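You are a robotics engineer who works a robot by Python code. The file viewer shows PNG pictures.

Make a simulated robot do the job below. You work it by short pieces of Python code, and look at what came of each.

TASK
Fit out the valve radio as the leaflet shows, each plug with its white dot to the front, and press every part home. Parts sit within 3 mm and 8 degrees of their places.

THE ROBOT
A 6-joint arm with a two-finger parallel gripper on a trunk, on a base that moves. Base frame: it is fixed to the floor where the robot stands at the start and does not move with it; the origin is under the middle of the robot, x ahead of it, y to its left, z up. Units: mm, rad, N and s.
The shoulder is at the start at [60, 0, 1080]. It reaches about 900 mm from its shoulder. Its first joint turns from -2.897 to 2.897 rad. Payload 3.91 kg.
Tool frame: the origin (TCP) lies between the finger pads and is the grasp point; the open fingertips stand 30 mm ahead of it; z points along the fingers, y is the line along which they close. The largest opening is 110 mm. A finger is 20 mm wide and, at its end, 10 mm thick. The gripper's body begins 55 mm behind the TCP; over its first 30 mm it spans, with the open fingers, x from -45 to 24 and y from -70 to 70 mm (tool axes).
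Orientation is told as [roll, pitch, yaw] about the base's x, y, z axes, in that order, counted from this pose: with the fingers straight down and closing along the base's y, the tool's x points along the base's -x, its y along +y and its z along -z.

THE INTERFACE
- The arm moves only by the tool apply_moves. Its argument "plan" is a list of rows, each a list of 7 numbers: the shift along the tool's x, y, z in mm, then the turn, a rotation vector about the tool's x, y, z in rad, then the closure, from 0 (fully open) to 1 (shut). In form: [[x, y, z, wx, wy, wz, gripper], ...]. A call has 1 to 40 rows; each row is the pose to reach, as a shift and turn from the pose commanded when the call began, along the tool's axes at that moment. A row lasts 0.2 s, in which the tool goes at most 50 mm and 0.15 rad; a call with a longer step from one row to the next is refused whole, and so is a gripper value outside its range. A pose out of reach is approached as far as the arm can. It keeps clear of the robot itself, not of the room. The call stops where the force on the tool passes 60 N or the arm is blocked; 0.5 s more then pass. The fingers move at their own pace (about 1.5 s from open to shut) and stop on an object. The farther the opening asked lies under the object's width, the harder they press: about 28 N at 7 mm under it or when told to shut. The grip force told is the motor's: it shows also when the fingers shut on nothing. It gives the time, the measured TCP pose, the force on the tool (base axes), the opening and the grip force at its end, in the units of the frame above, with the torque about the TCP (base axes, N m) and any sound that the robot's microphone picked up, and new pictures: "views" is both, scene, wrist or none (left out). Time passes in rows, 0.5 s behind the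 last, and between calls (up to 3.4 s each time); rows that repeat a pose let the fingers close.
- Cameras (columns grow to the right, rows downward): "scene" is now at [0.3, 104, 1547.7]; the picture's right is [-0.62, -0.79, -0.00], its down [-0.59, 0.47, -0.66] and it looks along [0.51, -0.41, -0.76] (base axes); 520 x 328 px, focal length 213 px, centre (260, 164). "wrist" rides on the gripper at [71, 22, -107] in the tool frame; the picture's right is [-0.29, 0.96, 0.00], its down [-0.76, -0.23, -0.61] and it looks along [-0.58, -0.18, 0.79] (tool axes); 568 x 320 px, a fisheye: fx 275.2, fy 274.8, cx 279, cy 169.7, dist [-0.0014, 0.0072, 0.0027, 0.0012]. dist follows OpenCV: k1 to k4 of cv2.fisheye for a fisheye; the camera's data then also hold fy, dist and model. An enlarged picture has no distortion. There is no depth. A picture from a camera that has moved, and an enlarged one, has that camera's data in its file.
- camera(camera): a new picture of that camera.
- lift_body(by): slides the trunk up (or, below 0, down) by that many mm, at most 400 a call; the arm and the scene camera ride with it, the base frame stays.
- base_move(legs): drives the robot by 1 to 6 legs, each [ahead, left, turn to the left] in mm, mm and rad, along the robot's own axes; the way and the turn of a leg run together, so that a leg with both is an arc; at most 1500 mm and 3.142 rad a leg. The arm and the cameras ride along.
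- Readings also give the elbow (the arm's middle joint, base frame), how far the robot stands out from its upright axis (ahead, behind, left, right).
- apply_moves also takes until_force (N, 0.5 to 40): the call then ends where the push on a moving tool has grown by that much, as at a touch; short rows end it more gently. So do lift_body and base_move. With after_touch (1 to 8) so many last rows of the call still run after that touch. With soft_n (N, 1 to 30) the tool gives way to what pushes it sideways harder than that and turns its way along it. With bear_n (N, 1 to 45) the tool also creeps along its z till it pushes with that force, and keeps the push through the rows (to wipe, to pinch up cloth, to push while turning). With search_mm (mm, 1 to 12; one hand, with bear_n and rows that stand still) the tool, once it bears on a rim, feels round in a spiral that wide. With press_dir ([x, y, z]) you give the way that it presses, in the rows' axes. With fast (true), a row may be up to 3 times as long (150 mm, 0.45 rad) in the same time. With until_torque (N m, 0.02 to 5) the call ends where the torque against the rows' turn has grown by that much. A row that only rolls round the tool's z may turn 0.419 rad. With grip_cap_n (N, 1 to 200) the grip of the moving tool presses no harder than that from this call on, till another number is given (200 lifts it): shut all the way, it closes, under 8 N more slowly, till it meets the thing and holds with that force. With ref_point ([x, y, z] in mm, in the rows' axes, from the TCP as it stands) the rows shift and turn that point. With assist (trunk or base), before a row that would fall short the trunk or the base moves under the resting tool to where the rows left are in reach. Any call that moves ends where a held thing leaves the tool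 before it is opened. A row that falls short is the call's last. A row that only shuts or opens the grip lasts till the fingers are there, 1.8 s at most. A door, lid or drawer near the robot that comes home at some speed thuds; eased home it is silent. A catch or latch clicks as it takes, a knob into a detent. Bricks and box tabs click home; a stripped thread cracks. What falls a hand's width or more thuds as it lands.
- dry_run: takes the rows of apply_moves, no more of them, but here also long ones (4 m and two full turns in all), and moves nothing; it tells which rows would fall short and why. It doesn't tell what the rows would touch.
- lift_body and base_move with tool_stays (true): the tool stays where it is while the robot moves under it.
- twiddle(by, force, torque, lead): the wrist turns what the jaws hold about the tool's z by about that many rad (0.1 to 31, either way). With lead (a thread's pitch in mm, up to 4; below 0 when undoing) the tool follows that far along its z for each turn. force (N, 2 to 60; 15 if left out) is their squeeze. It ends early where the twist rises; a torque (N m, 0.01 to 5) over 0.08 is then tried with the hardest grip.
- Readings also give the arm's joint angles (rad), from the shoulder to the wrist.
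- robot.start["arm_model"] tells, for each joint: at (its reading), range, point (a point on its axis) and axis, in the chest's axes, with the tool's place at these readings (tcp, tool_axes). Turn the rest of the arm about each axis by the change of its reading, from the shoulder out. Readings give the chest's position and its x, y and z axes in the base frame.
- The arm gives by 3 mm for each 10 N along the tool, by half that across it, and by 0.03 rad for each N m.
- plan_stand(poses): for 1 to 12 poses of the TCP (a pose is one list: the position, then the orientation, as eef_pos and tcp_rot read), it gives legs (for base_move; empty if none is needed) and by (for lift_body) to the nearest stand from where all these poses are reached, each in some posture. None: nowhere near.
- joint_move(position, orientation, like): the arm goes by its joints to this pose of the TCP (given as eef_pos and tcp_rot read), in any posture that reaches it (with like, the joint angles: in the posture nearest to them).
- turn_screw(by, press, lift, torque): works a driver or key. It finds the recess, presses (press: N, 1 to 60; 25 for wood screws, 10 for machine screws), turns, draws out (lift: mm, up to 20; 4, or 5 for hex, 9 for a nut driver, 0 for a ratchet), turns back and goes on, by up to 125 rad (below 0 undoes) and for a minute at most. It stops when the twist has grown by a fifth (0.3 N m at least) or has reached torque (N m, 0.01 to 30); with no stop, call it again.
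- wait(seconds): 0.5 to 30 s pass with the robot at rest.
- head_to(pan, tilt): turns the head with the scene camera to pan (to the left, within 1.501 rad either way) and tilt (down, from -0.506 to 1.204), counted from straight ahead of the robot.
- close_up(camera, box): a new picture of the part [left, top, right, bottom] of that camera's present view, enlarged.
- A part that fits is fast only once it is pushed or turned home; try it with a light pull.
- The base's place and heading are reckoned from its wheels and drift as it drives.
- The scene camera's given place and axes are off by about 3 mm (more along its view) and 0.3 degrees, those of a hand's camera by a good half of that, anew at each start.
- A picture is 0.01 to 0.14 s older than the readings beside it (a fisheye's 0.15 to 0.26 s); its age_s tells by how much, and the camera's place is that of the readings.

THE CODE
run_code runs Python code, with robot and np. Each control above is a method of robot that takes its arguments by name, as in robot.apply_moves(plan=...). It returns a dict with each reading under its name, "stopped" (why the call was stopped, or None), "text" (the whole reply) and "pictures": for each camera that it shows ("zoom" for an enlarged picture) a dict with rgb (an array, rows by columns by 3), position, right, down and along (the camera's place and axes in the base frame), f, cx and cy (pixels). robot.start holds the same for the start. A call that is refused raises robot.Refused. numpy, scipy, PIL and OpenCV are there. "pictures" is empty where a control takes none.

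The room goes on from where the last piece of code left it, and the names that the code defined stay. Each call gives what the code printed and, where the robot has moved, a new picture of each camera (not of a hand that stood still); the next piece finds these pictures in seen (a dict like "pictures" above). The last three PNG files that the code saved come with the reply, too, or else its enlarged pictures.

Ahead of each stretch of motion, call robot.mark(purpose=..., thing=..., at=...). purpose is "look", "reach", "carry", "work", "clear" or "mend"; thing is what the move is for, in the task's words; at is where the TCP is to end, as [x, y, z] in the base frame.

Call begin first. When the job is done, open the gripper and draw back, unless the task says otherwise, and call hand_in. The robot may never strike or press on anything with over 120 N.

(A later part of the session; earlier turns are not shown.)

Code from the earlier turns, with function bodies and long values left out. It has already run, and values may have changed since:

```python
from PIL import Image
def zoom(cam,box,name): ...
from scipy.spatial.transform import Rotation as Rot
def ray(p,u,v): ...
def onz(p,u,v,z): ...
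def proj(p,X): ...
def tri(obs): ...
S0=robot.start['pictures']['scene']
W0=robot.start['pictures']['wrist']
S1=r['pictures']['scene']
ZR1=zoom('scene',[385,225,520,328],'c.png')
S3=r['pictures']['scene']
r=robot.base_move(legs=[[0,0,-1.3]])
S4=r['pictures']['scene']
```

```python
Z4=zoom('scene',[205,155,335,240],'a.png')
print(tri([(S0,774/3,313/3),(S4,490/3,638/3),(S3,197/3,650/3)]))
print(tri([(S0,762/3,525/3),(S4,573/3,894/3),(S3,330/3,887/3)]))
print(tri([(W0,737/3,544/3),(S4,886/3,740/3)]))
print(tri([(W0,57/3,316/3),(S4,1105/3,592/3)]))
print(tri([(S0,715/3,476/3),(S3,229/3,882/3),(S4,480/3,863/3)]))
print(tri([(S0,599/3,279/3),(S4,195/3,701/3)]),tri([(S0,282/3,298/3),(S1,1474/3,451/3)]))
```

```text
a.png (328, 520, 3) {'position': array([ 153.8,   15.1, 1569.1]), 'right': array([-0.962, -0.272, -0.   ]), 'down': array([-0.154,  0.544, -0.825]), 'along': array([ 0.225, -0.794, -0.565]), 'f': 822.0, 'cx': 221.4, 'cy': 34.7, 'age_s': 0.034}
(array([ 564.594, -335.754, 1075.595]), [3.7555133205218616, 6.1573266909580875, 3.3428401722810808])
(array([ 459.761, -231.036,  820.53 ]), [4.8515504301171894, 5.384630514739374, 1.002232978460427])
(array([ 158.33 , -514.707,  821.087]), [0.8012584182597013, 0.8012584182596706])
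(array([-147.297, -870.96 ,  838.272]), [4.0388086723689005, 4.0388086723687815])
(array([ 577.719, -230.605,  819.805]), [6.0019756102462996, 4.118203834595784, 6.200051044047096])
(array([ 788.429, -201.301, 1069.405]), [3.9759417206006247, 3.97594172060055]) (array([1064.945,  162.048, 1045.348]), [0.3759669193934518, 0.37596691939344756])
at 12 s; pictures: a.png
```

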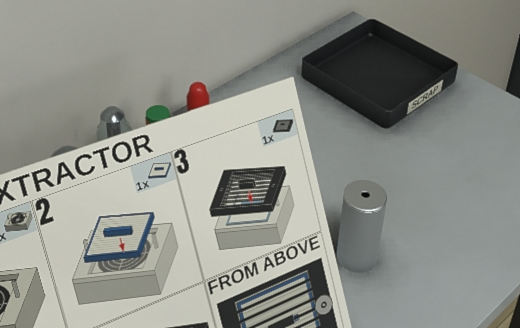

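```python
ZT=820
a=onz(S0,83,229,ZT);b=onz(S4,1105/3,592/3,ZT);print(a,b,np.arctan2(*(a-b)[1::-1])-np.pi/2)
TH=-0.547
def room(X):
    X=np.array(X,float);c,s=np.cos(TH),np.sin(TH)
    return np.r_[c*X[0]+s*X[1],-s*X[0]+c*X[1],X[2:]]
def unroom(X):
    X=np.array(X,float);c,s=np.cos(TH),np.sin(TH)
    return np.r_[c*X[0]-s*X[1],s*X[0]+c*X[1],X[2:]]
print('edge',room(a),room(b),room(onz(S4,884/3,476/3,ZT)))
for z in (880,910,940):
    print(z,[room(onz(Z4,*q,z)) for q in [(65,150),(113,110),(158,112),(198,85)]])
print('can',room(onz(Z4,360,258,ZT)))
print('leaflet',[room(onz(S4,*q)) for q in [(490/3,638/3,1072),(836/3,525/3,1072),(886/3,740/3,ZT),(573/3,894/3,ZT)]])
print('sockets',[room(onz(S0,*q,870)) for q in [(455/3,529/3),(616/3,514/3)]])
print('radio leaflet',[room(onz(S0,*q)) for q in [(282/3,298/3,1072),(599/3,279/3,1072),(627/3,483/3,ZT),(345/3,508/3,ZT)]])
for z in (850,915): print('chest',[onz(S0,*q,z) for q in [(614/3,920/3),(640/3,868/3),(750/3,770/3),(965/3,850/3)]])
```

```text
[646.962 401.06  820.   ] [-157.547 -899.247  820.   ] -0.5540609230904479
edge [343.96  679.043 820.   ] [ 333.164 -849.982  820.   ] [ 818.089 -856.77   820.   ]
880 [array([ 808.335, -279.394,  880.   ]), array([ 830.189, -368.911,  880.   ]), array([ 786.944, -409.495,  880.   ]), array([ 794.31 , -485.694,  880.   ])]
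910 [array([ 778.521, -263.186,  910.   ]), array([ 799.424, -348.806,  910.   ]), array([ 758.062, -387.623,  910.   ]), array([ 765.107, -460.505,  910.   ])]
940 [array([ 748.707, -246.979,  940.   ]), array([ 768.658, -328.701,  940.   ]), array([ 729.179, -365.752,  940.   ]), array([ 735.903, -435.316,  940.   ])]
can [ 482.221 -457.939  820.   ]
leaflet [array([ 664.045,    0.134, 1072.   ]), array([ 552.274, -402.516, 1072.   ]), array([ 404.057, -358.565,  820.   ]), array([513.932,  36.396, 820.   ])]
sockets [array([517.414, 457.794, 870.   ]), array([517.444, 245.213, 870.   ])]
radio leaflet [array([ 777.934,  659.844, 1072.   ]), array([ 774.368,  241.439, 1072.   ]), array([619.177, 242.884, 820.   ]), array([619.607, 654.483, 820.   ])]
chest [array([163.056, 169.472, 850.   ]), array([184.749, 129.691, 850.   ]), array([192.009,  -6.613, 850.   ]), array([   2.325, -126.25 ,  850.   ])]
chest [array([147.893, 163.372, 915.   ]), array([167.565, 127.298, 915.   ]), array([174.149,   3.692, 915.   ]), array([   2.136, -104.799,  915.   ])]
at 12 s; pictures: none, as the robot has not moved
```

```python
def ony(p,u,v,y):
    o,d=ray(p,u,v); return o+d*(y-o[1])/d[1]
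for y in (-105,-125,-150):
    print(y,[ony(W0,u/3,v/3,y) for u,v in [(1437,375),(1440,10),(1510,447),(1525,10)]])
for z in (850,915): print(z,[onz(W0,u/3,v/3,z) for u,v in [(1560,450),(1650,435),(1525,10),(1565,280)]])
z=zoom('wrist',[400,0,568,170],'a.png')
AM=robot.start['arm_model']
def fk(q,chest=None,axes=None):
    pts=[np.array(p,float) for p in AM['point']];ax=[np.array(a,float) for a in AM['axis']]
    tcp=np.array(AM['tcp'],float);T=np.array(AM['tool_axes'],float).T
    for i in range(7):
        if np.linalg.norm(ax[i])<.5: continue
        R=Rot.from_rotvec(ax[i]/np.linalg.norm(ax[i])*(q[i]-AM['at'][i])).as_matrix()
        for j in range(i+1,7):
            pts[j]=pts[i]+R@(pts[j]-pts[i]);ax[j]=R@ax[j]
        tcp=pts[i]+R@(tcp-pts[i]);T=R@T
    return pts,tcp,T
for q3 in (0.035,0.3,0.6,1,1.5,2,2.3,2.65):
    pts,t,T=fk([0,0.37,0,q3,0,1.2,0]);print(q3,np.linalg.norm(pts[5]-pts[1]))
```

```text
-105 [array([ 136.643, -105.   ,  848.878]), array([ -58.457, -105.   ,  843.396]), array([ 137.03 , -105.   ,  919.233]), array([ -66.818, -105.   ,  902.35 ])]
-125 [array([ 117.75 , -125.   ,  873.947]), array([ -62.725, -125.   ,  868.876]), array([ 118.108, -125.   ,  939.028]), array([ -70.46 , -125.   ,  923.411])]
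-150 [array([  94.132, -150.   ,  905.283]), array([ -68.061, -150.   ,  900.726]), array([  94.454, -150.   ,  963.772]), array([ -75.012, -150.   ,  949.737])]
850 [array([218.542,  15.12 , 850.   ]), array([231.252, 115.487, 850.   ]), array([-57.766, -55.286, 850.   ]), array([ 92.946, -12.571, 850.   ])]
915 [array([153.417, -60.337, 915.   ]), array([163.648,  20.457, 915.   ]), array([ -69.006, -117.013,  915.   ]), array([ 52.315, -82.627, 915.   ])]
a.png (568, 568, 3) {'position': array([-388.8,    8.3, 1184.5]), 'right': array([ 1.   , -0.018,  0.001]), 'down': array([-0.015, -0.793,  0.609]), 'along': array([-0.011, -0.609, -0.793]), 'f': 264.6, 'cx': 0.3, 'cy': 567.3, 'age_s': 0.202}
0.035 698.9126589922223
0.3 683.2520863673225
0.6 651.1170128410183
1 585.7465237491945
1.5 471.7056967273741
2 328.5875852212254
2.3 232.59128054697533
2.65 115.37014418321766
at 12 s; pictures: a.png
```

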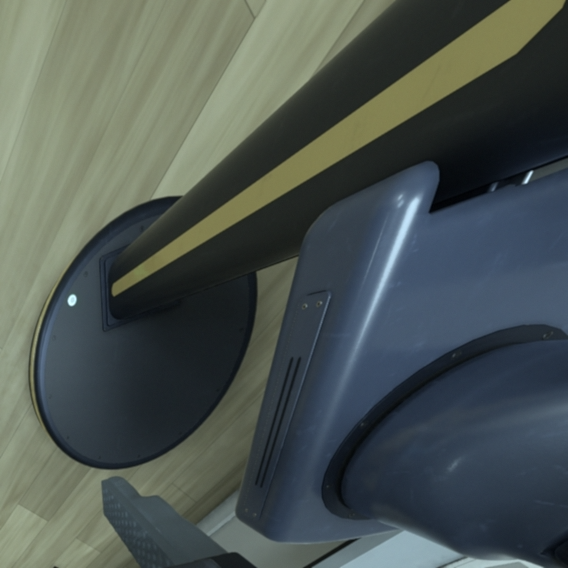

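```python
def leg_to(r,nl,dh=0):
    x,y,h=r['robot x, y, heading'];d=unroom(nl)-[x,y]
    return [float(np.cos(h)*d[0]+np.sin(h)*d[1]),float(-np.sin(h)*d[0]+np.cos(h)*d[1]),dh]
tgt=unroom([190,-70])
robot.mark(purpose='reach',thing='valves and coil',at=[-391+tgt[0],-65+tgt[1],1141])
r=robot.lift_body(by=65)
L=leg_to(r,[190,-70]);print(L)
r=robot.base_move(legs=[L]);print(r['text'])
S5=r['pictures']['scene']
Image.fromarray(S5['rgb']).resize((1560,984),Image.LANCZOS).save('a.png')
```

```text
[187.677927261248, 76.65776281571763, 0]
time_s: 15.1
eef_pos: [-266.3, -218.7, 1141.0]
tcp_rot: [0.0, -0.001, -1.298]
ft_force: [-0.2, -0.5, -0.5]
torque: [0.0, -0.03, 0.01]
finger_gap: 109.7
gripper_force: 0.0
joint angles: [1.831, 0.37, 0.0, 1.569, 0.0, 1.204, -1.831]
elbow: [35.5, -215.6, 1495.2]
trunk travel left (down, up): [-585.0, 5.0]
robot x, y, heading: [122.4, -153.8, -1.298]
stands out: [296.0, 296.0, 296.0, 463.0]
chest position: [124.0, -154.7, 1145.2]
chest axes: [[0.2691, -0.9631, 0.0004], [0.9631, 0.2691, 0.0003], [-0.0004, 0.0003, 1.0]]
head pan, tilt: [-0.002, 0.6]
at 15 s; pictures: scene, wrist, a.png
```

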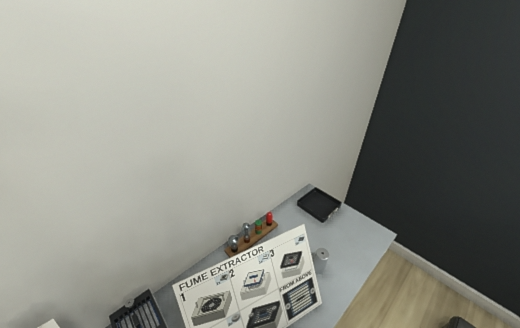

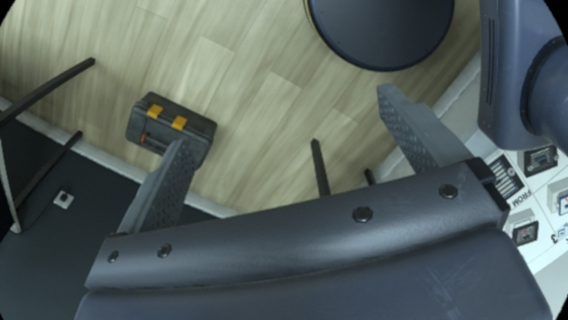

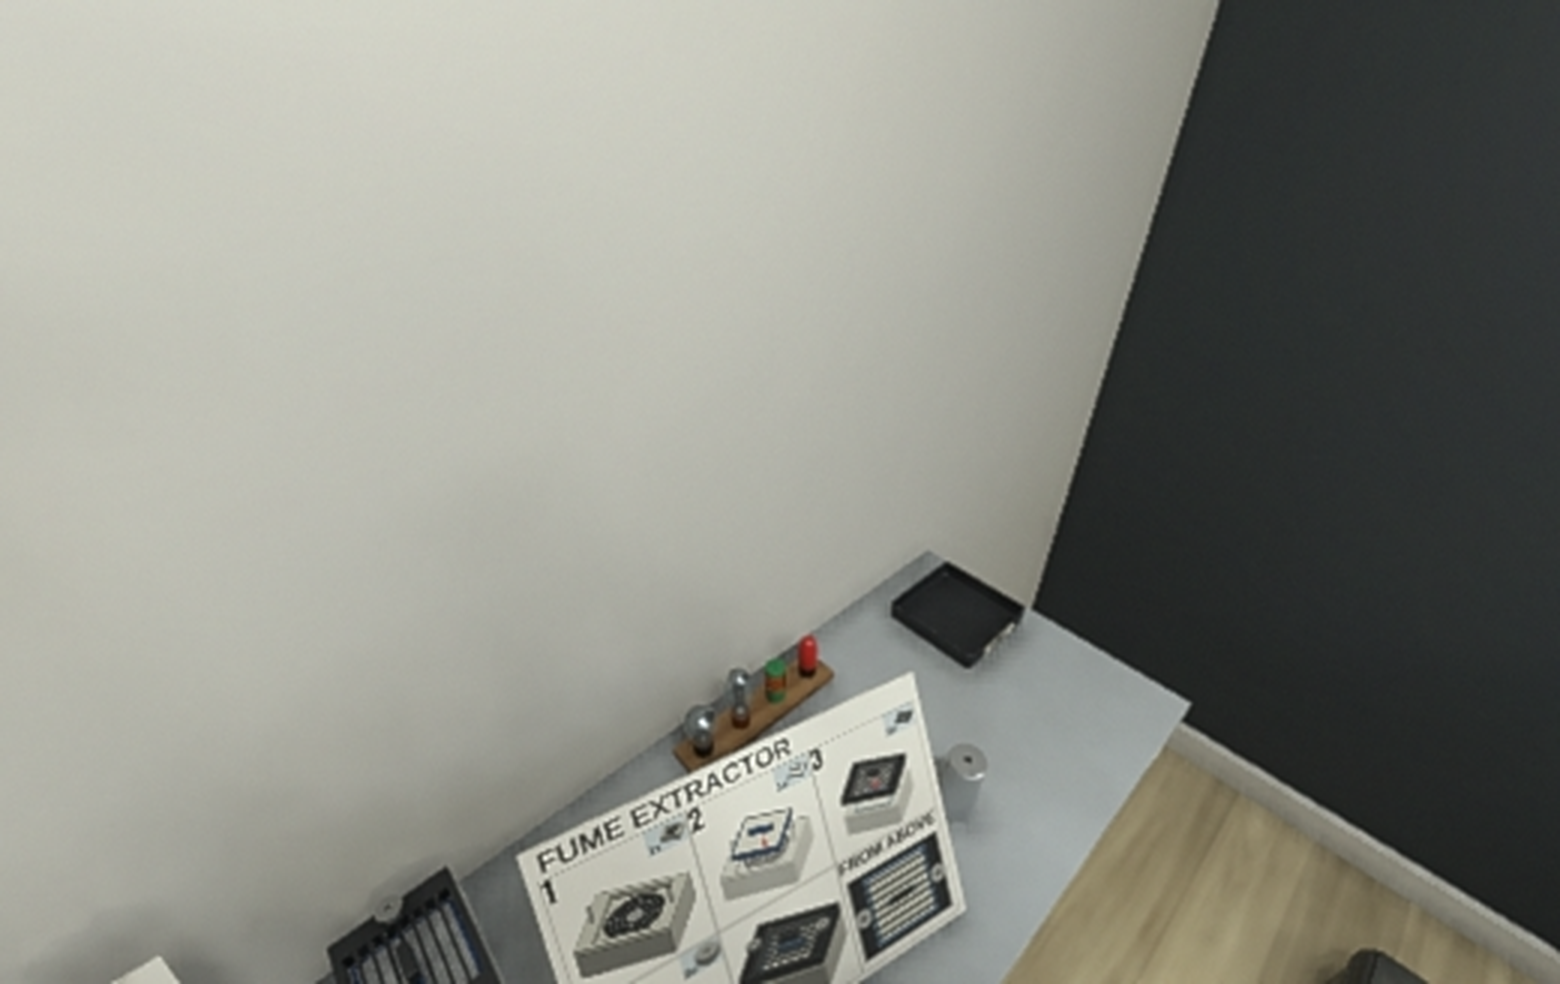

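```python
Z5=zoom('scene',[212,206,292,260],'a.png')
Image.fromarray(Z5['rgb']).resize((1560,984),Image.LANCZOS).save('a.png')
Z5c=zoom('scene',[280,230,366,284],'b.png')
```

```text
a.png (328, 520, 3) {'position': array([ 277.7, -141.6, 1633.8]), 'right': array([-0.964, -0.268, -0.   ]), 'down': array([-0.151,  0.544, -0.825]), 'along': array([ 0.221, -0.795, -0.565]), 'f': 1293.8, 'cx': 308.6, 'cy': -255.1, 'age_s': 0.044}
b.png (328, 520, 3) {'position': array([ 277.7, -141.6, 1633.8]), 'right': array([-0.964, -0.268, -0.   ]), 'down': array([-0.151,  0.544, -0.825]), 'along': array([ 0.221, -0.795, -0.565]), 'f': 1288.0, 'cx': -120.9, 'cy': -398.3, 'age_s': 0.044}
at 15 s; pictures: a.png, b.png
```

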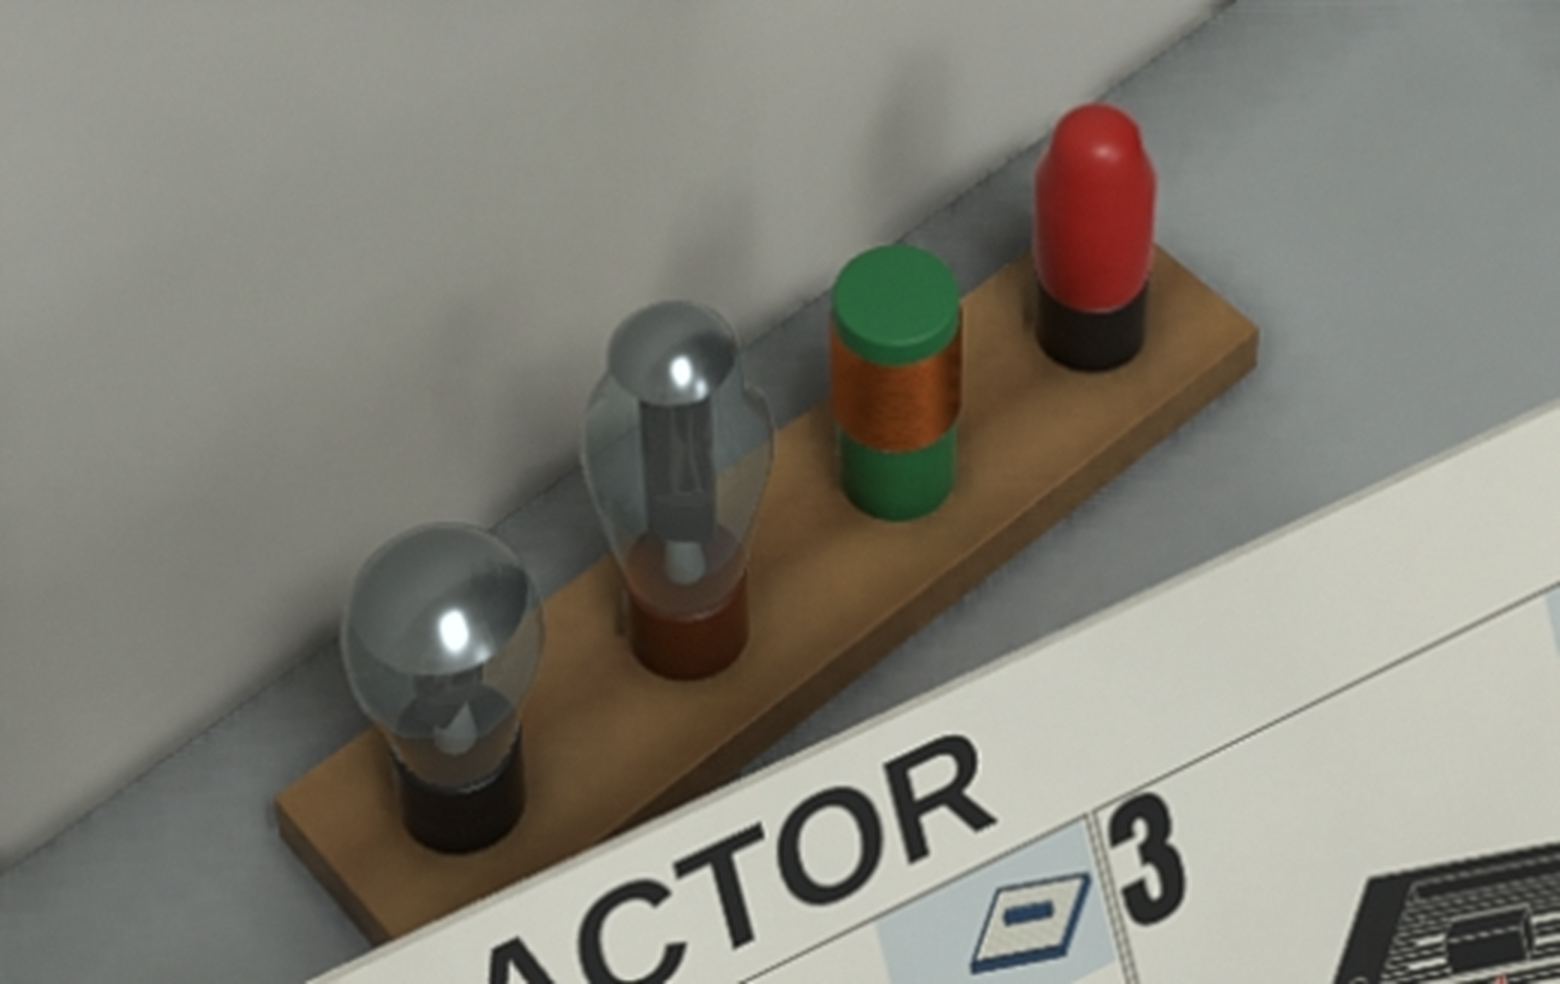

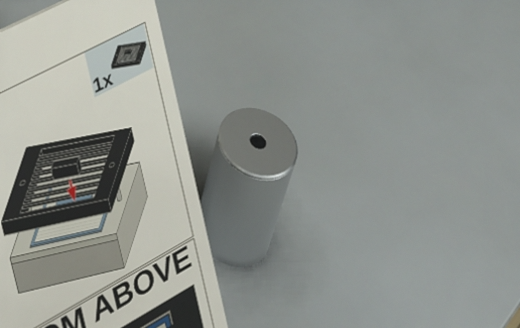

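```python
for nm,a,b in [('green',(158,113),(896/3,295/3)),('red',(198,82),(1097/3,102/3)),('tall',(113,107),(672/3,301/3))]:
    X,e=tri([(Z4,*a),(Z5,*b)]);print(nm,room(X),e)
X,e=tri([(Z4,365,194),(Z5c,257.5,141)]);print('can',room(X),e)
X,e=tri([(Z4,294,77),(Z5,0,0)][:1]+[(S5,913/3,672/3)]);print('leaf',room(X),e)
print('wall',room(onz(Z5,0,868/3,ZT)),room(onz(Z5,1235/3,0,ZT)))
print('rack',[room(onz(Z5,u/3,v/3,838)) for u,v in [(276,800),(1258,328),(1160,245)]],room(onz(Z5,1257/3,366/3,ZT)))
robot.mark(purpose='look',thing='small knob',at=r['eef_pos'])
r=robot.head_to(pan=0.95,tilt=1.0)
S6=r['pictures']['scene']
Image.fromarray(S6['rgb']).resize((1560,984),Image.LANCZOS).save('a.png')
```

```text
green [ 778.644 -403.765  886.908] [0.5449491577344054, 0.5449491577342908]
red [ 783.728 -477.652  895.799] [0.8048708562993482, 0.8048708562992554]
tall [ 789.424 -343.413  924.173] [0.6242080310960113, 0.6242080310958602]
can [ 492.953 -466.768  909.367] [0.21344953089554014, 0.21344953089556035]
leaf [ 554.188 -405.786 1069.52 ] [0.16805226260922368, 0.1680522626092806]
wall [ 838.892 -179.208  820.   ] [ 832.567 -586.935  820.   ]
rack [array([ 798.824, -229.923,  838.   ]), array([ 737.606, -492.963,  838.   ]), array([ 773.879, -494.281,  838.   ])] [ 738.983 -495.336  820.   ]
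at 17 s; pictures: scene, wrist, a.png
```

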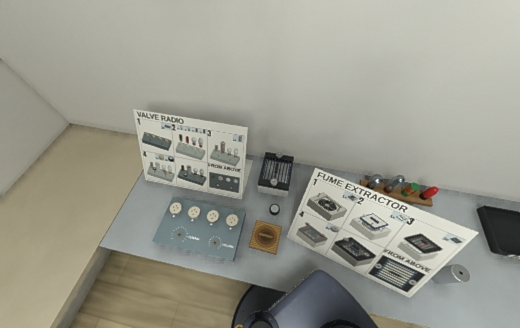

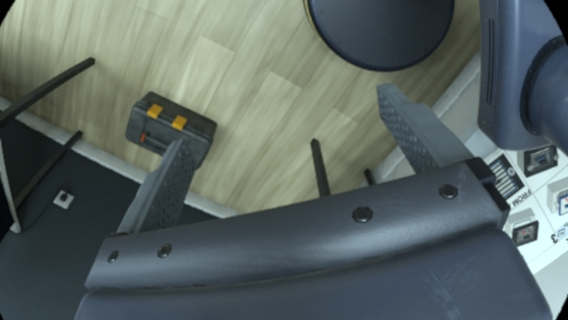

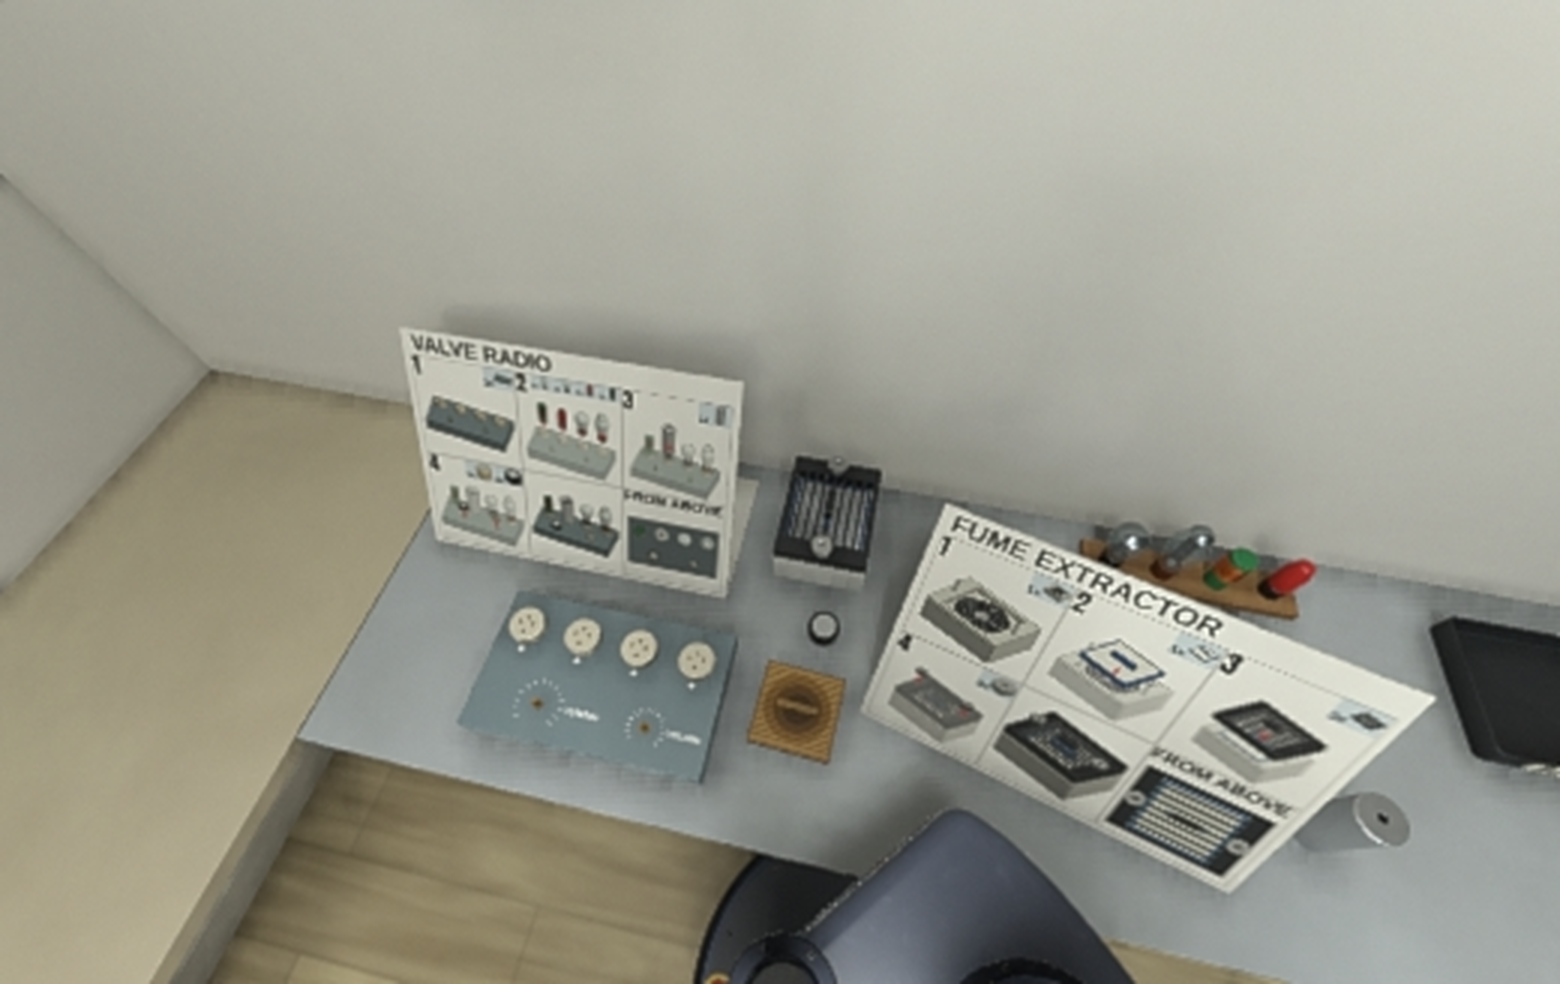

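```python
def zoom(cam,box,name=None,k=2):
    p=robot.close_up(camera=cam,box=[float(b) for b in box])['pictures']['zoom']
    if name:
        h,w=p['rgb'].shape[:2]
        Image.fromarray(p['rgb']).resize((w*k,h*k),Image.BICUBIC).save(name)
    return p
Z6a=zoom('scene',[160,196,210,244],'a.png',3)
Z6b=zoom('scene',[200,205,250,253],'b.png',3)
Z6r=zoom('scene',[355,162,445,216],'c.png',3)
Z6k=zoom('scene',[245,185,325,235])
Z6all=zoom('scene',[145,192,255,265])
Z6s=[zoom('scene',[u-14,v-9,u+14,v+9]) for u,v in [(176,208),(194,212),(213,216),(232,220),(179,234),(215,242)]]
```

```text
at 17 s; pictures: a.png, b.png, c.png
```

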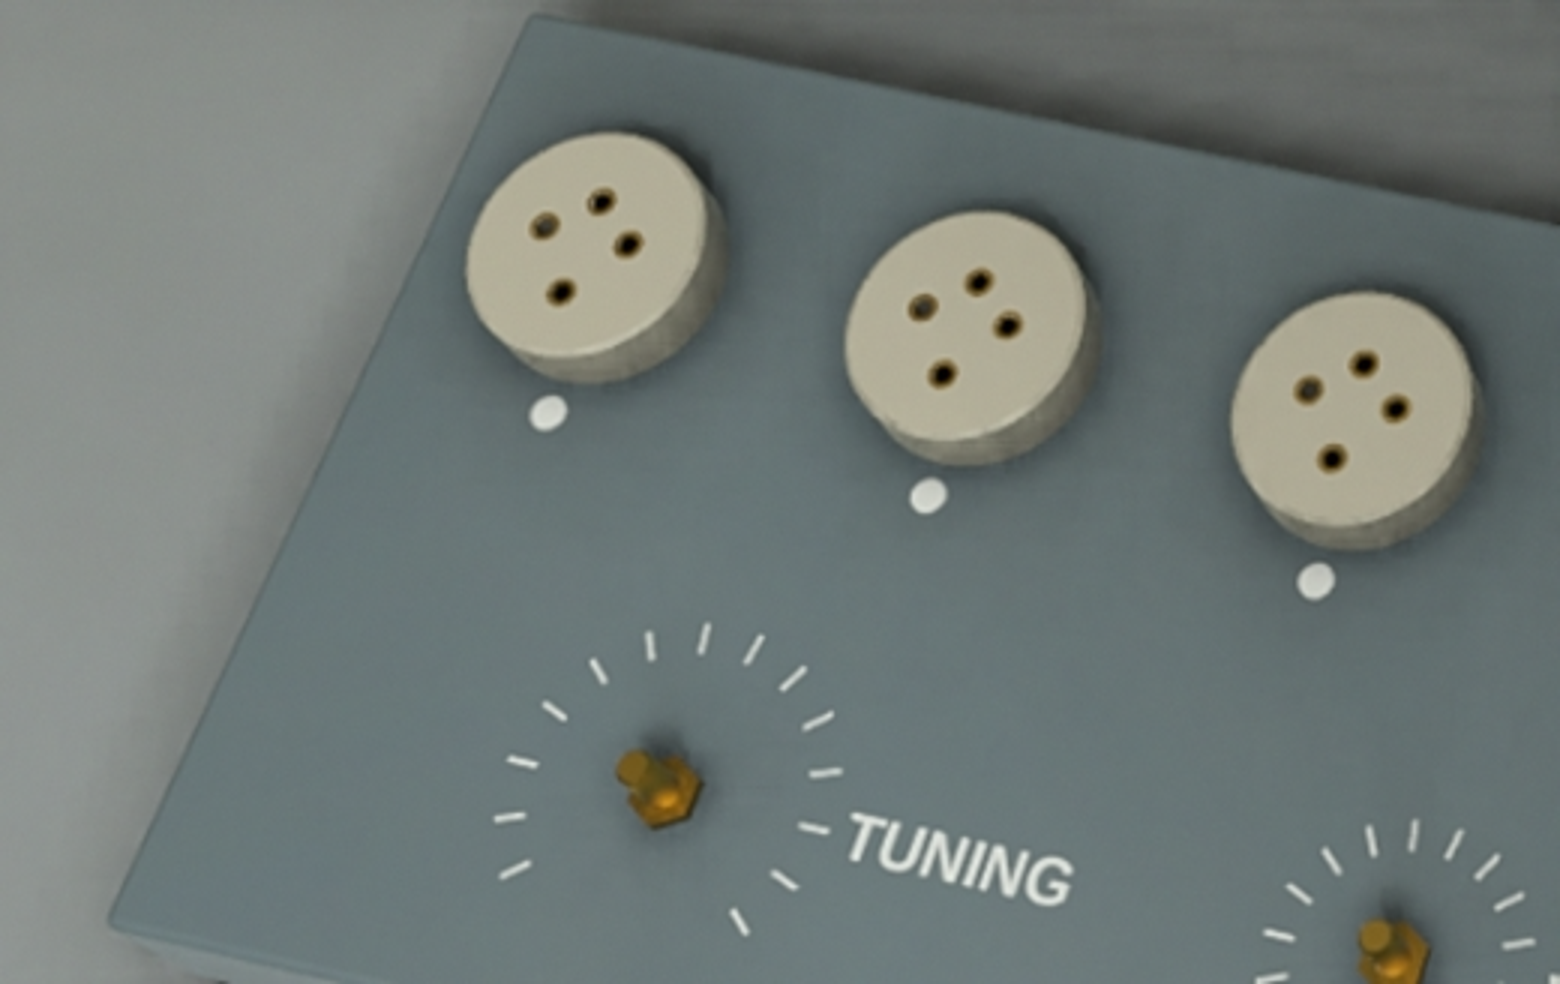

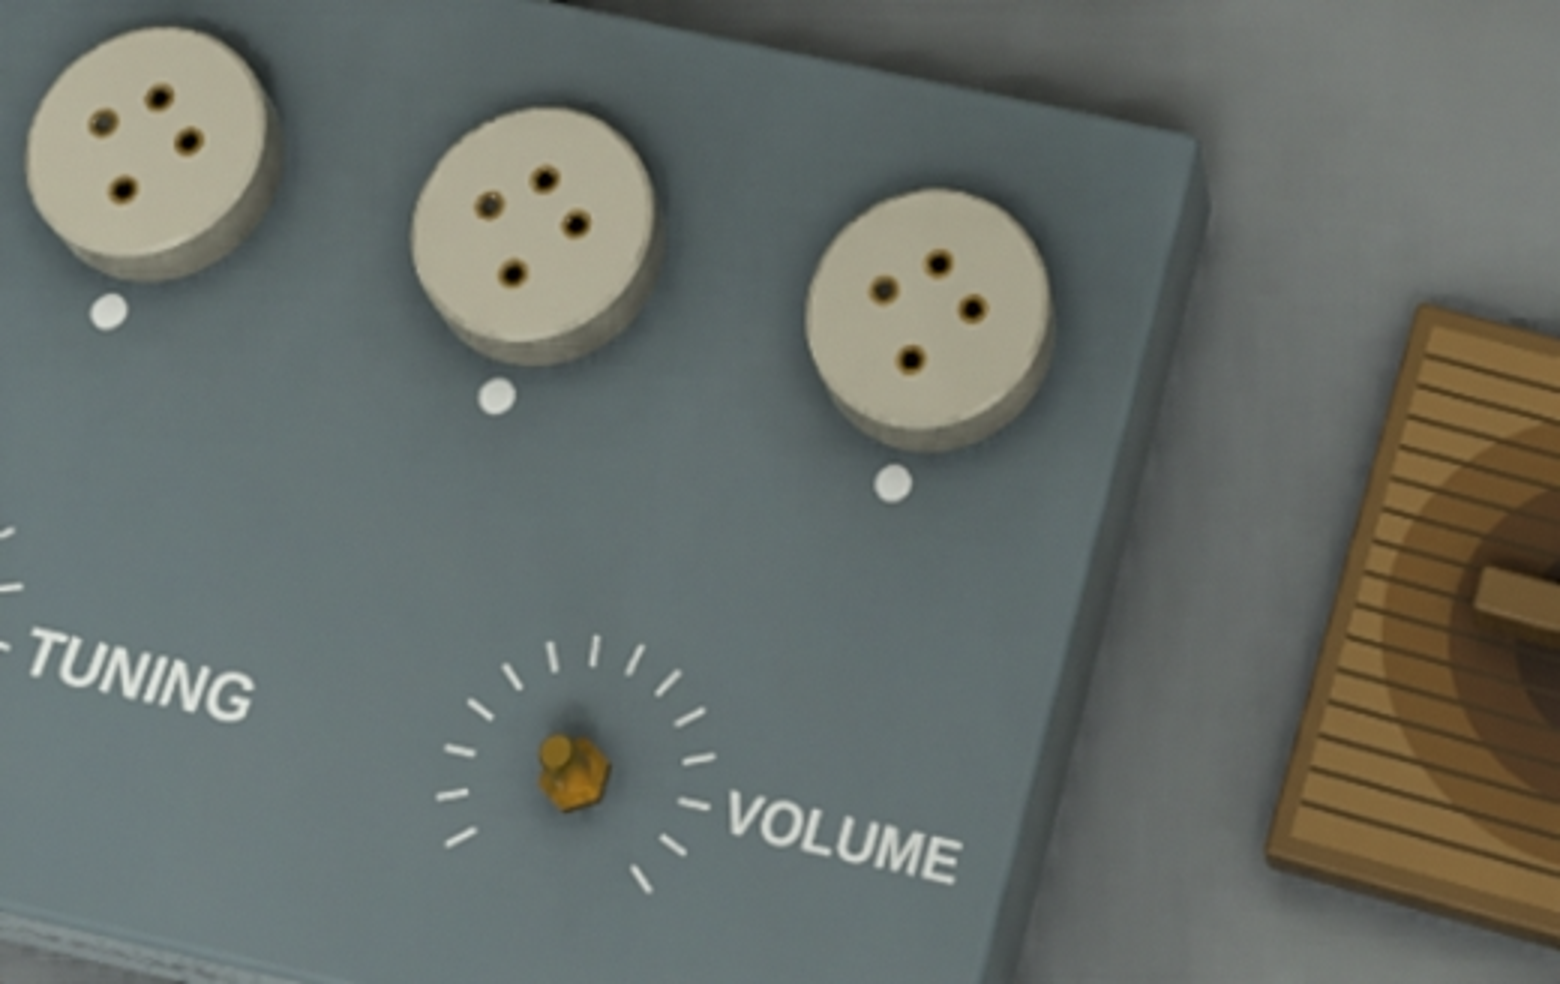

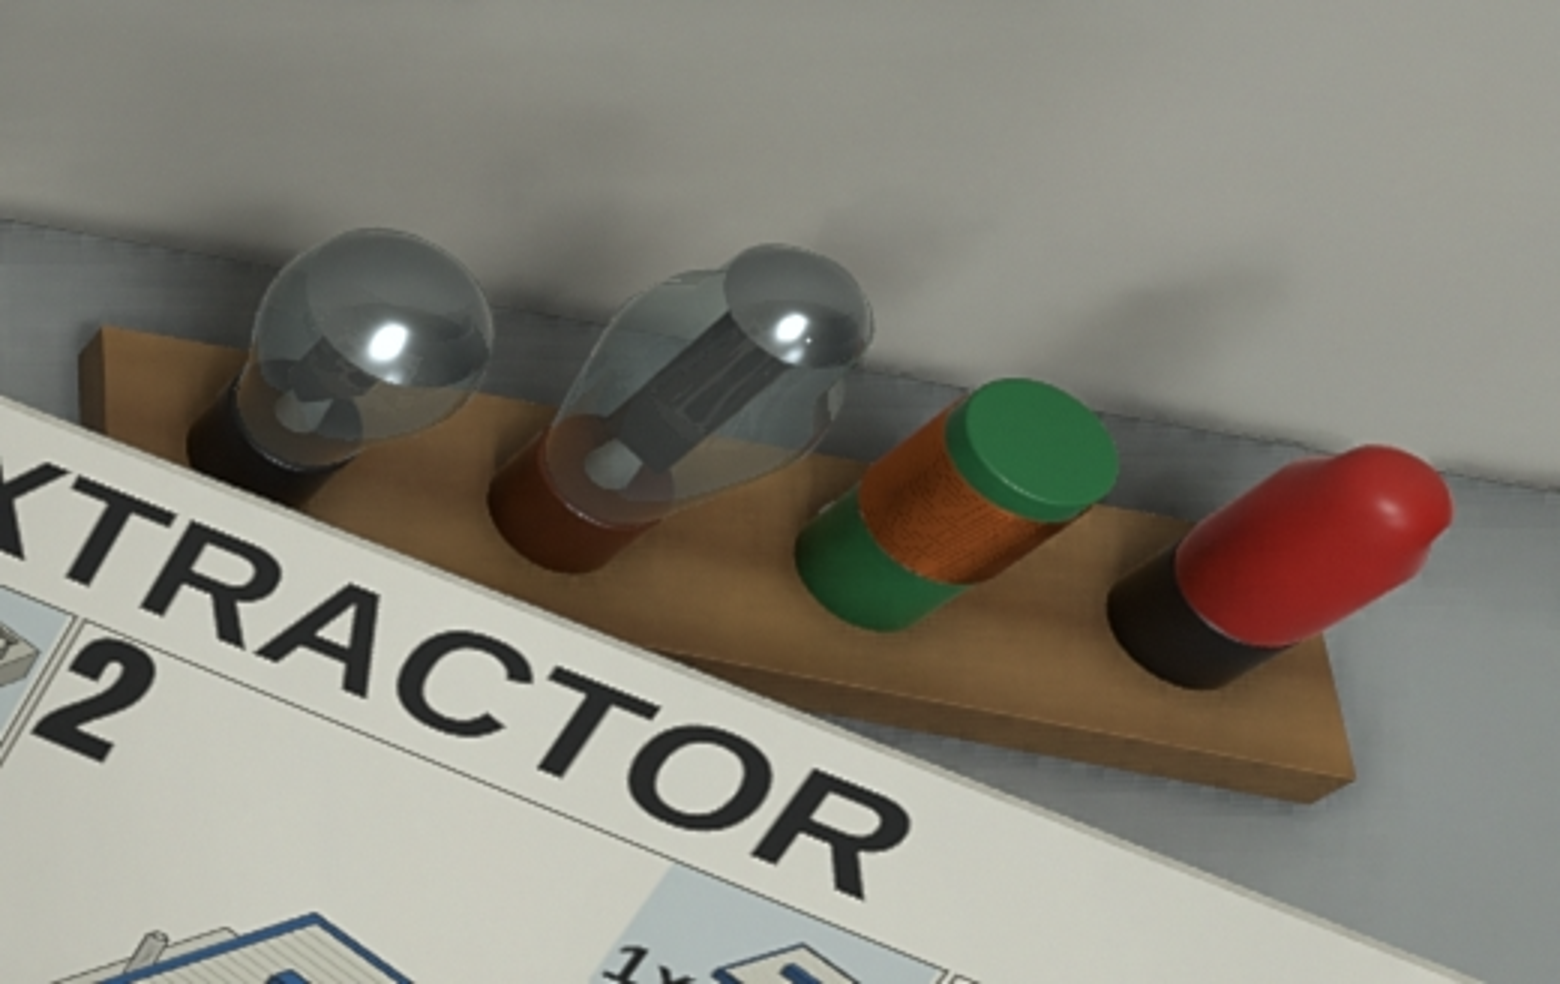

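```python
dh=TH-r['robot x, y, heading'][2]
L=leg_to(r,[250,-95],dh)
V=np.array([[np.sin(dh),-(1-np.cos(dh))],[1-np.cos(dh),np.sin(dh)]])/dh
L[:2]=[float(x) for x in np.linalg.solve(V,L[:2])];print(L)
robot.mark(purpose='reach',thing='green coil',at=unroom([206,-489,1141]).tolist())
r=robot.base_move(legs=[L]);print(r['stopped'])
r=robot.head_to(pan=0.2,tilt=1.05);print(r['text'])
print(room(r['robot x, y, heading']),room(r['eef_pos']))
S7=r['pictures']['scene']
Image.fromarray(S7['rgb']).resize((1560,984),Image.LANCZOS).save('a.png')
```

```text
[72.61075767899709, -1.427464930206931, 0.751]
None
time_s: 20.7
eef_pos: [-75.2, -527.0, 1140.9]
tcp_rot: [-0.002, 0.001, -0.541]
ft_force: [-0.1, 0.2, 0.2]
torque: [-0.02, 0.02, 0.0]
finger_gap: 109.7
gripper_force: 0.1
joint angles: [1.831, 0.37, 0.0, 1.569, 0.0, 1.204, -1.831]
elbow: [142.4, -313.6, 1495.5]
trunk travel left (down, up): [-585.0, 5.0]
robot x, y, heading: [164.1, -215.7, -0.537]
stands out: [296.0, 296.0, 296.0, 463.0]
chest position: [165.1, -214.5, 1145.0]
chest axes: [[0.8572, -0.515, 0.0005], [0.515, 0.8572, 0.0004], [-0.0006, 0.0, 1.0]]
head pan, tilt: [0.201, 1.049]
[252.347 -98.874  -0.537] [ 209.88  -489.218 1140.9  ]
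at 21 s; pictures: scene, wrist, a.png
```

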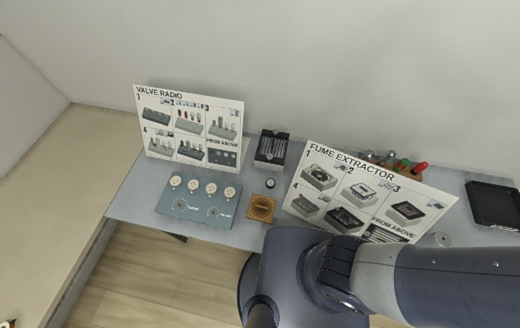

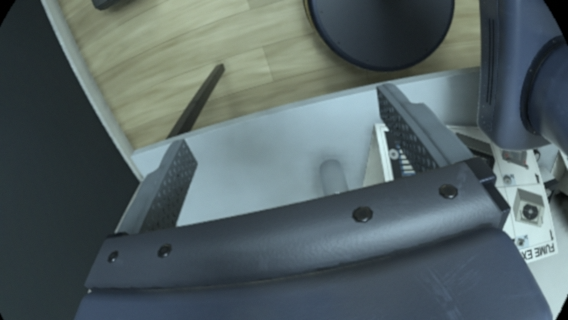

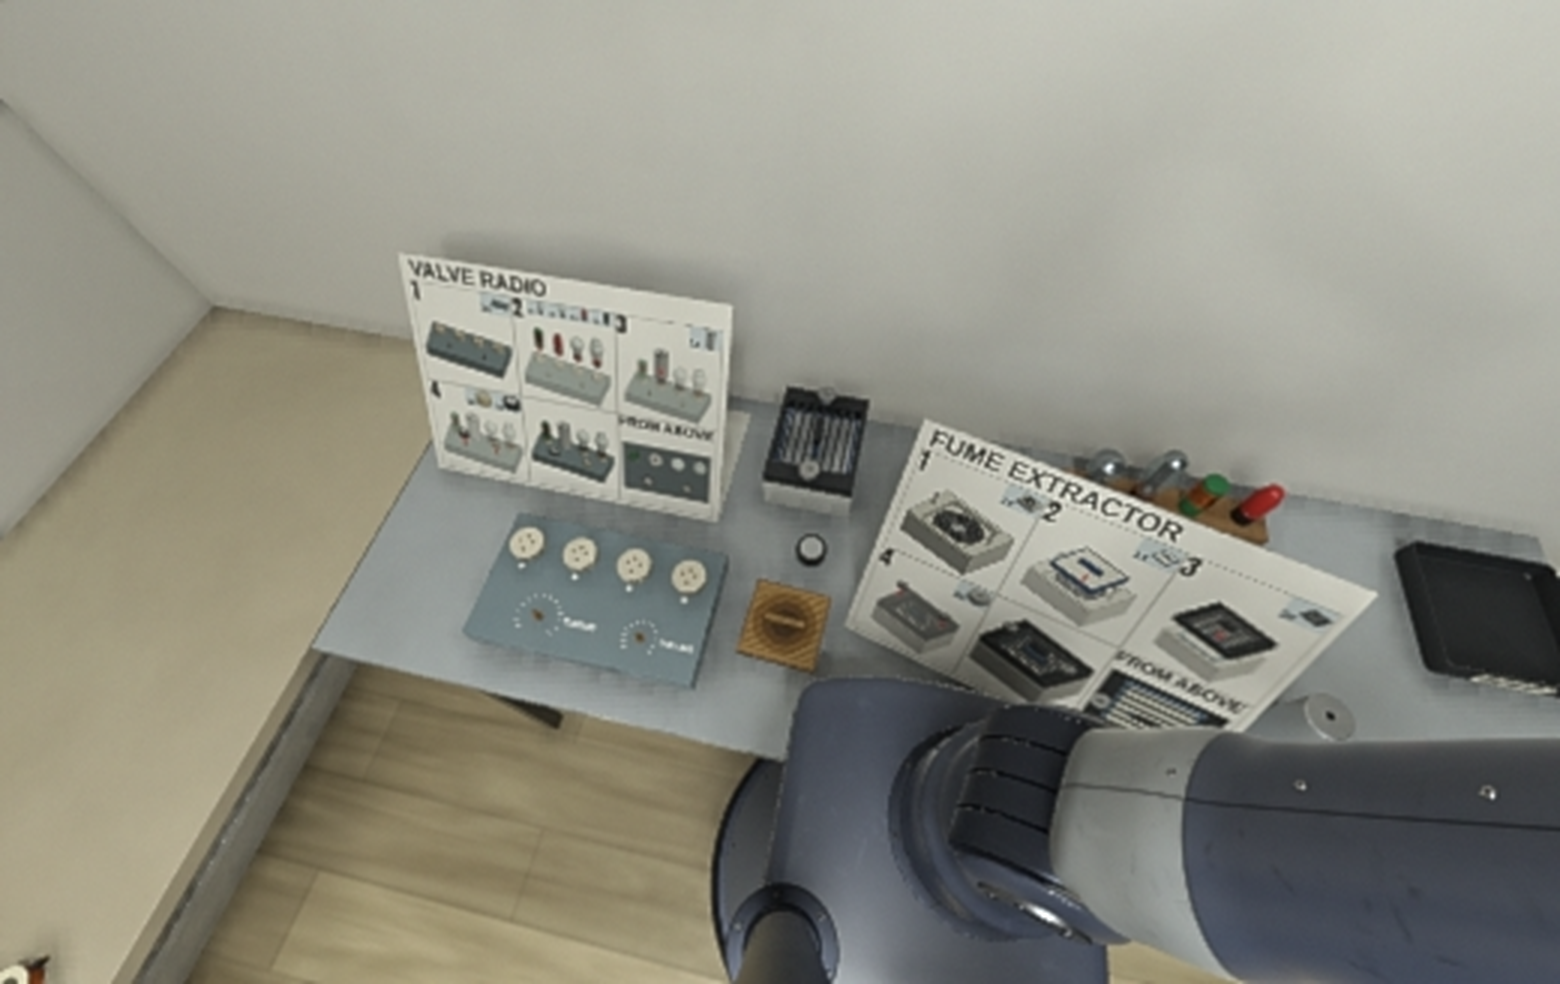

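```python
Z7a=zoom('scene',[160,170,210,218],'a.png',3)
Z7b=zoom('scene',[198,178,248,226])
Z7r=zoom('scene',[350,138,436,192],'b.png',3)
Z7k=zoom('scene',[250,170,290,196],'c.png',2)
Z7c=zoom('scene',[410,220,470,258])
from scipy import ndimage as ndi
def holes(p,thr=0.55):
    im=p['rgb'].astype(float);g=im[...,2]
    cream=(im[...,0]>150)&(im[...,0]-im[...,2]>8)
    lab,n=ndi.label(ndi.binary_opening(cream));out=[]
    for i in range(1,n+1):
        m=lab==i
        if m.sum()<800: continue
        f=ndi.binary_fill_holes(m);bg=np.median(g[m])
        l2,n2=ndi.label(f&~m);hs=[]
        for j in range(1,n2+1):
            mm=l2==j
            if mm.sum()<12: continue
            mm=ndi.binary_dilation(mm,iterations=1)
            w=np.clip((bg-g)/(bg*thr),0,1)*mm
            c=ndi.center_of_mass(w);hs.append((c[1]+.5,c[0]+.5))
        if len(hs)==4: out.append(hs)
    return out
for nm,p in [('7a',Z7a),('7b',Z7b),('6a',Z6a),('6b',Z6b),('R1',ZR1)]:
    for hs in holes(p):
        P=np.array([room(onz(p,*h,850)) for h in hs]);print(nm,P.mean(0),(P-P.mean(0))[:,:2].round(1).tolist(),room(p['position']))
```

```text
7a [536.237 462.799 850.   ] [[7.7, -0.0], [1.2, 8.1], [1.0, -8.1], [-9.8, 0.0]] [ 255.172   68.754 1598.5  ]
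7a [535.549 390.067 850.   ] [[7.7, -0.0], [1.2, 8.1], [1.0, -8.1], [-9.8, 0.1]] [ 255.172   68.754 1598.5  ]
7a [534.792 317.312 850.   ] [[7.6, -0.1], [1.2, 8.1], [1.0, -8.1], [-9.8, 0.1]] [ 255.172   68.754 1598.5  ]
7b [535.529 389.917 850.   ] [[7.6, -0.0], [1.1, 8.1], [1.0, -8.1], [-9.8, 0.1]] [ 255.172   68.754 1598.5  ]
7b [534.816 317.18  850.   ] [[7.7, -0.0], [1.1, 8.1], [1.0, -8.1], [-9.8, 0.1]] [ 255.172   68.754 1598.5  ]
7b [534.065 244.397 850.   ] [[7.7, -0.1], [1.2, 8.1], [1.0, -8.1], [-9.8, 0.1]] [ 255.172   68.754 1598.5  ]
6a [538.417 461.105 850.   ] [[7.7, -0.1], [1.2, 8.1], [0.9, -8.1], [-9.8, 0.1]] [ 314.477   97.493 1601.8  ]
6a [537.275 388.423 850.   ] [[7.7, -0.1], [1.2, 8.1], [1.0, -8.1], [-9.8, 0.1]] [ 314.477   97.493 1601.8  ]
6a [536.124 315.739 850.   ] [[7.7, -0.1], [1.2, 8.1], [1.0, -8.1], [-9.8, 0.1]] [ 314.477   97.493 1601.8  ]
6b [537.276 388.298 850.   ] [[7.7, -0.1], [1.2, 8.1], [0.9, -8.1], [-9.8, 0.1]] [ 314.477   97.493 1601.8  ]
6b [536.175 315.625 850.   ] [[7.7, -0.1], [1.2, 8.0], [0.9, -8.1], [-9.8, 0.1]] [ 314.477   97.493 1601.8  ]
6b [535.009 242.902 850.   ] [[7.7, -0.1], [1.2, 8.0], [1.0, -8.1], [-9.8, 0.1]] [ 314.477   97.493 1601.8  ]
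R1 [534.701 473.589 850.   ] [[1.1, 8.1], [7.7, 0.0], [-9.8, 0.0], [1.0, -8.2]] [-120.829  180.723 1556.3  ]
R1 [534.196 400.392 850.   ] [[1.2, 8.1], [7.7, -0.1], [-9.9, 0.1], [1.0, -8.2]] [-120.829  180.723 1556.3  ]
R1 [533.727 327.361 850.   ] [[1.1, 8.1], [7.7, 0.0], [-9.8, -0.0], [1.0, -8.1]] [-120.829  180.723 1556.3  ]
R1 [533.258 254.41  850.   ] [[1.1, 8.1], [7.6, -0.0], [-9.8, 0.0], [1.1, -8.1]] [-120.829  180.723 1556.3  ]
at 21 s; pictures: a.png, b.png, c.png
```

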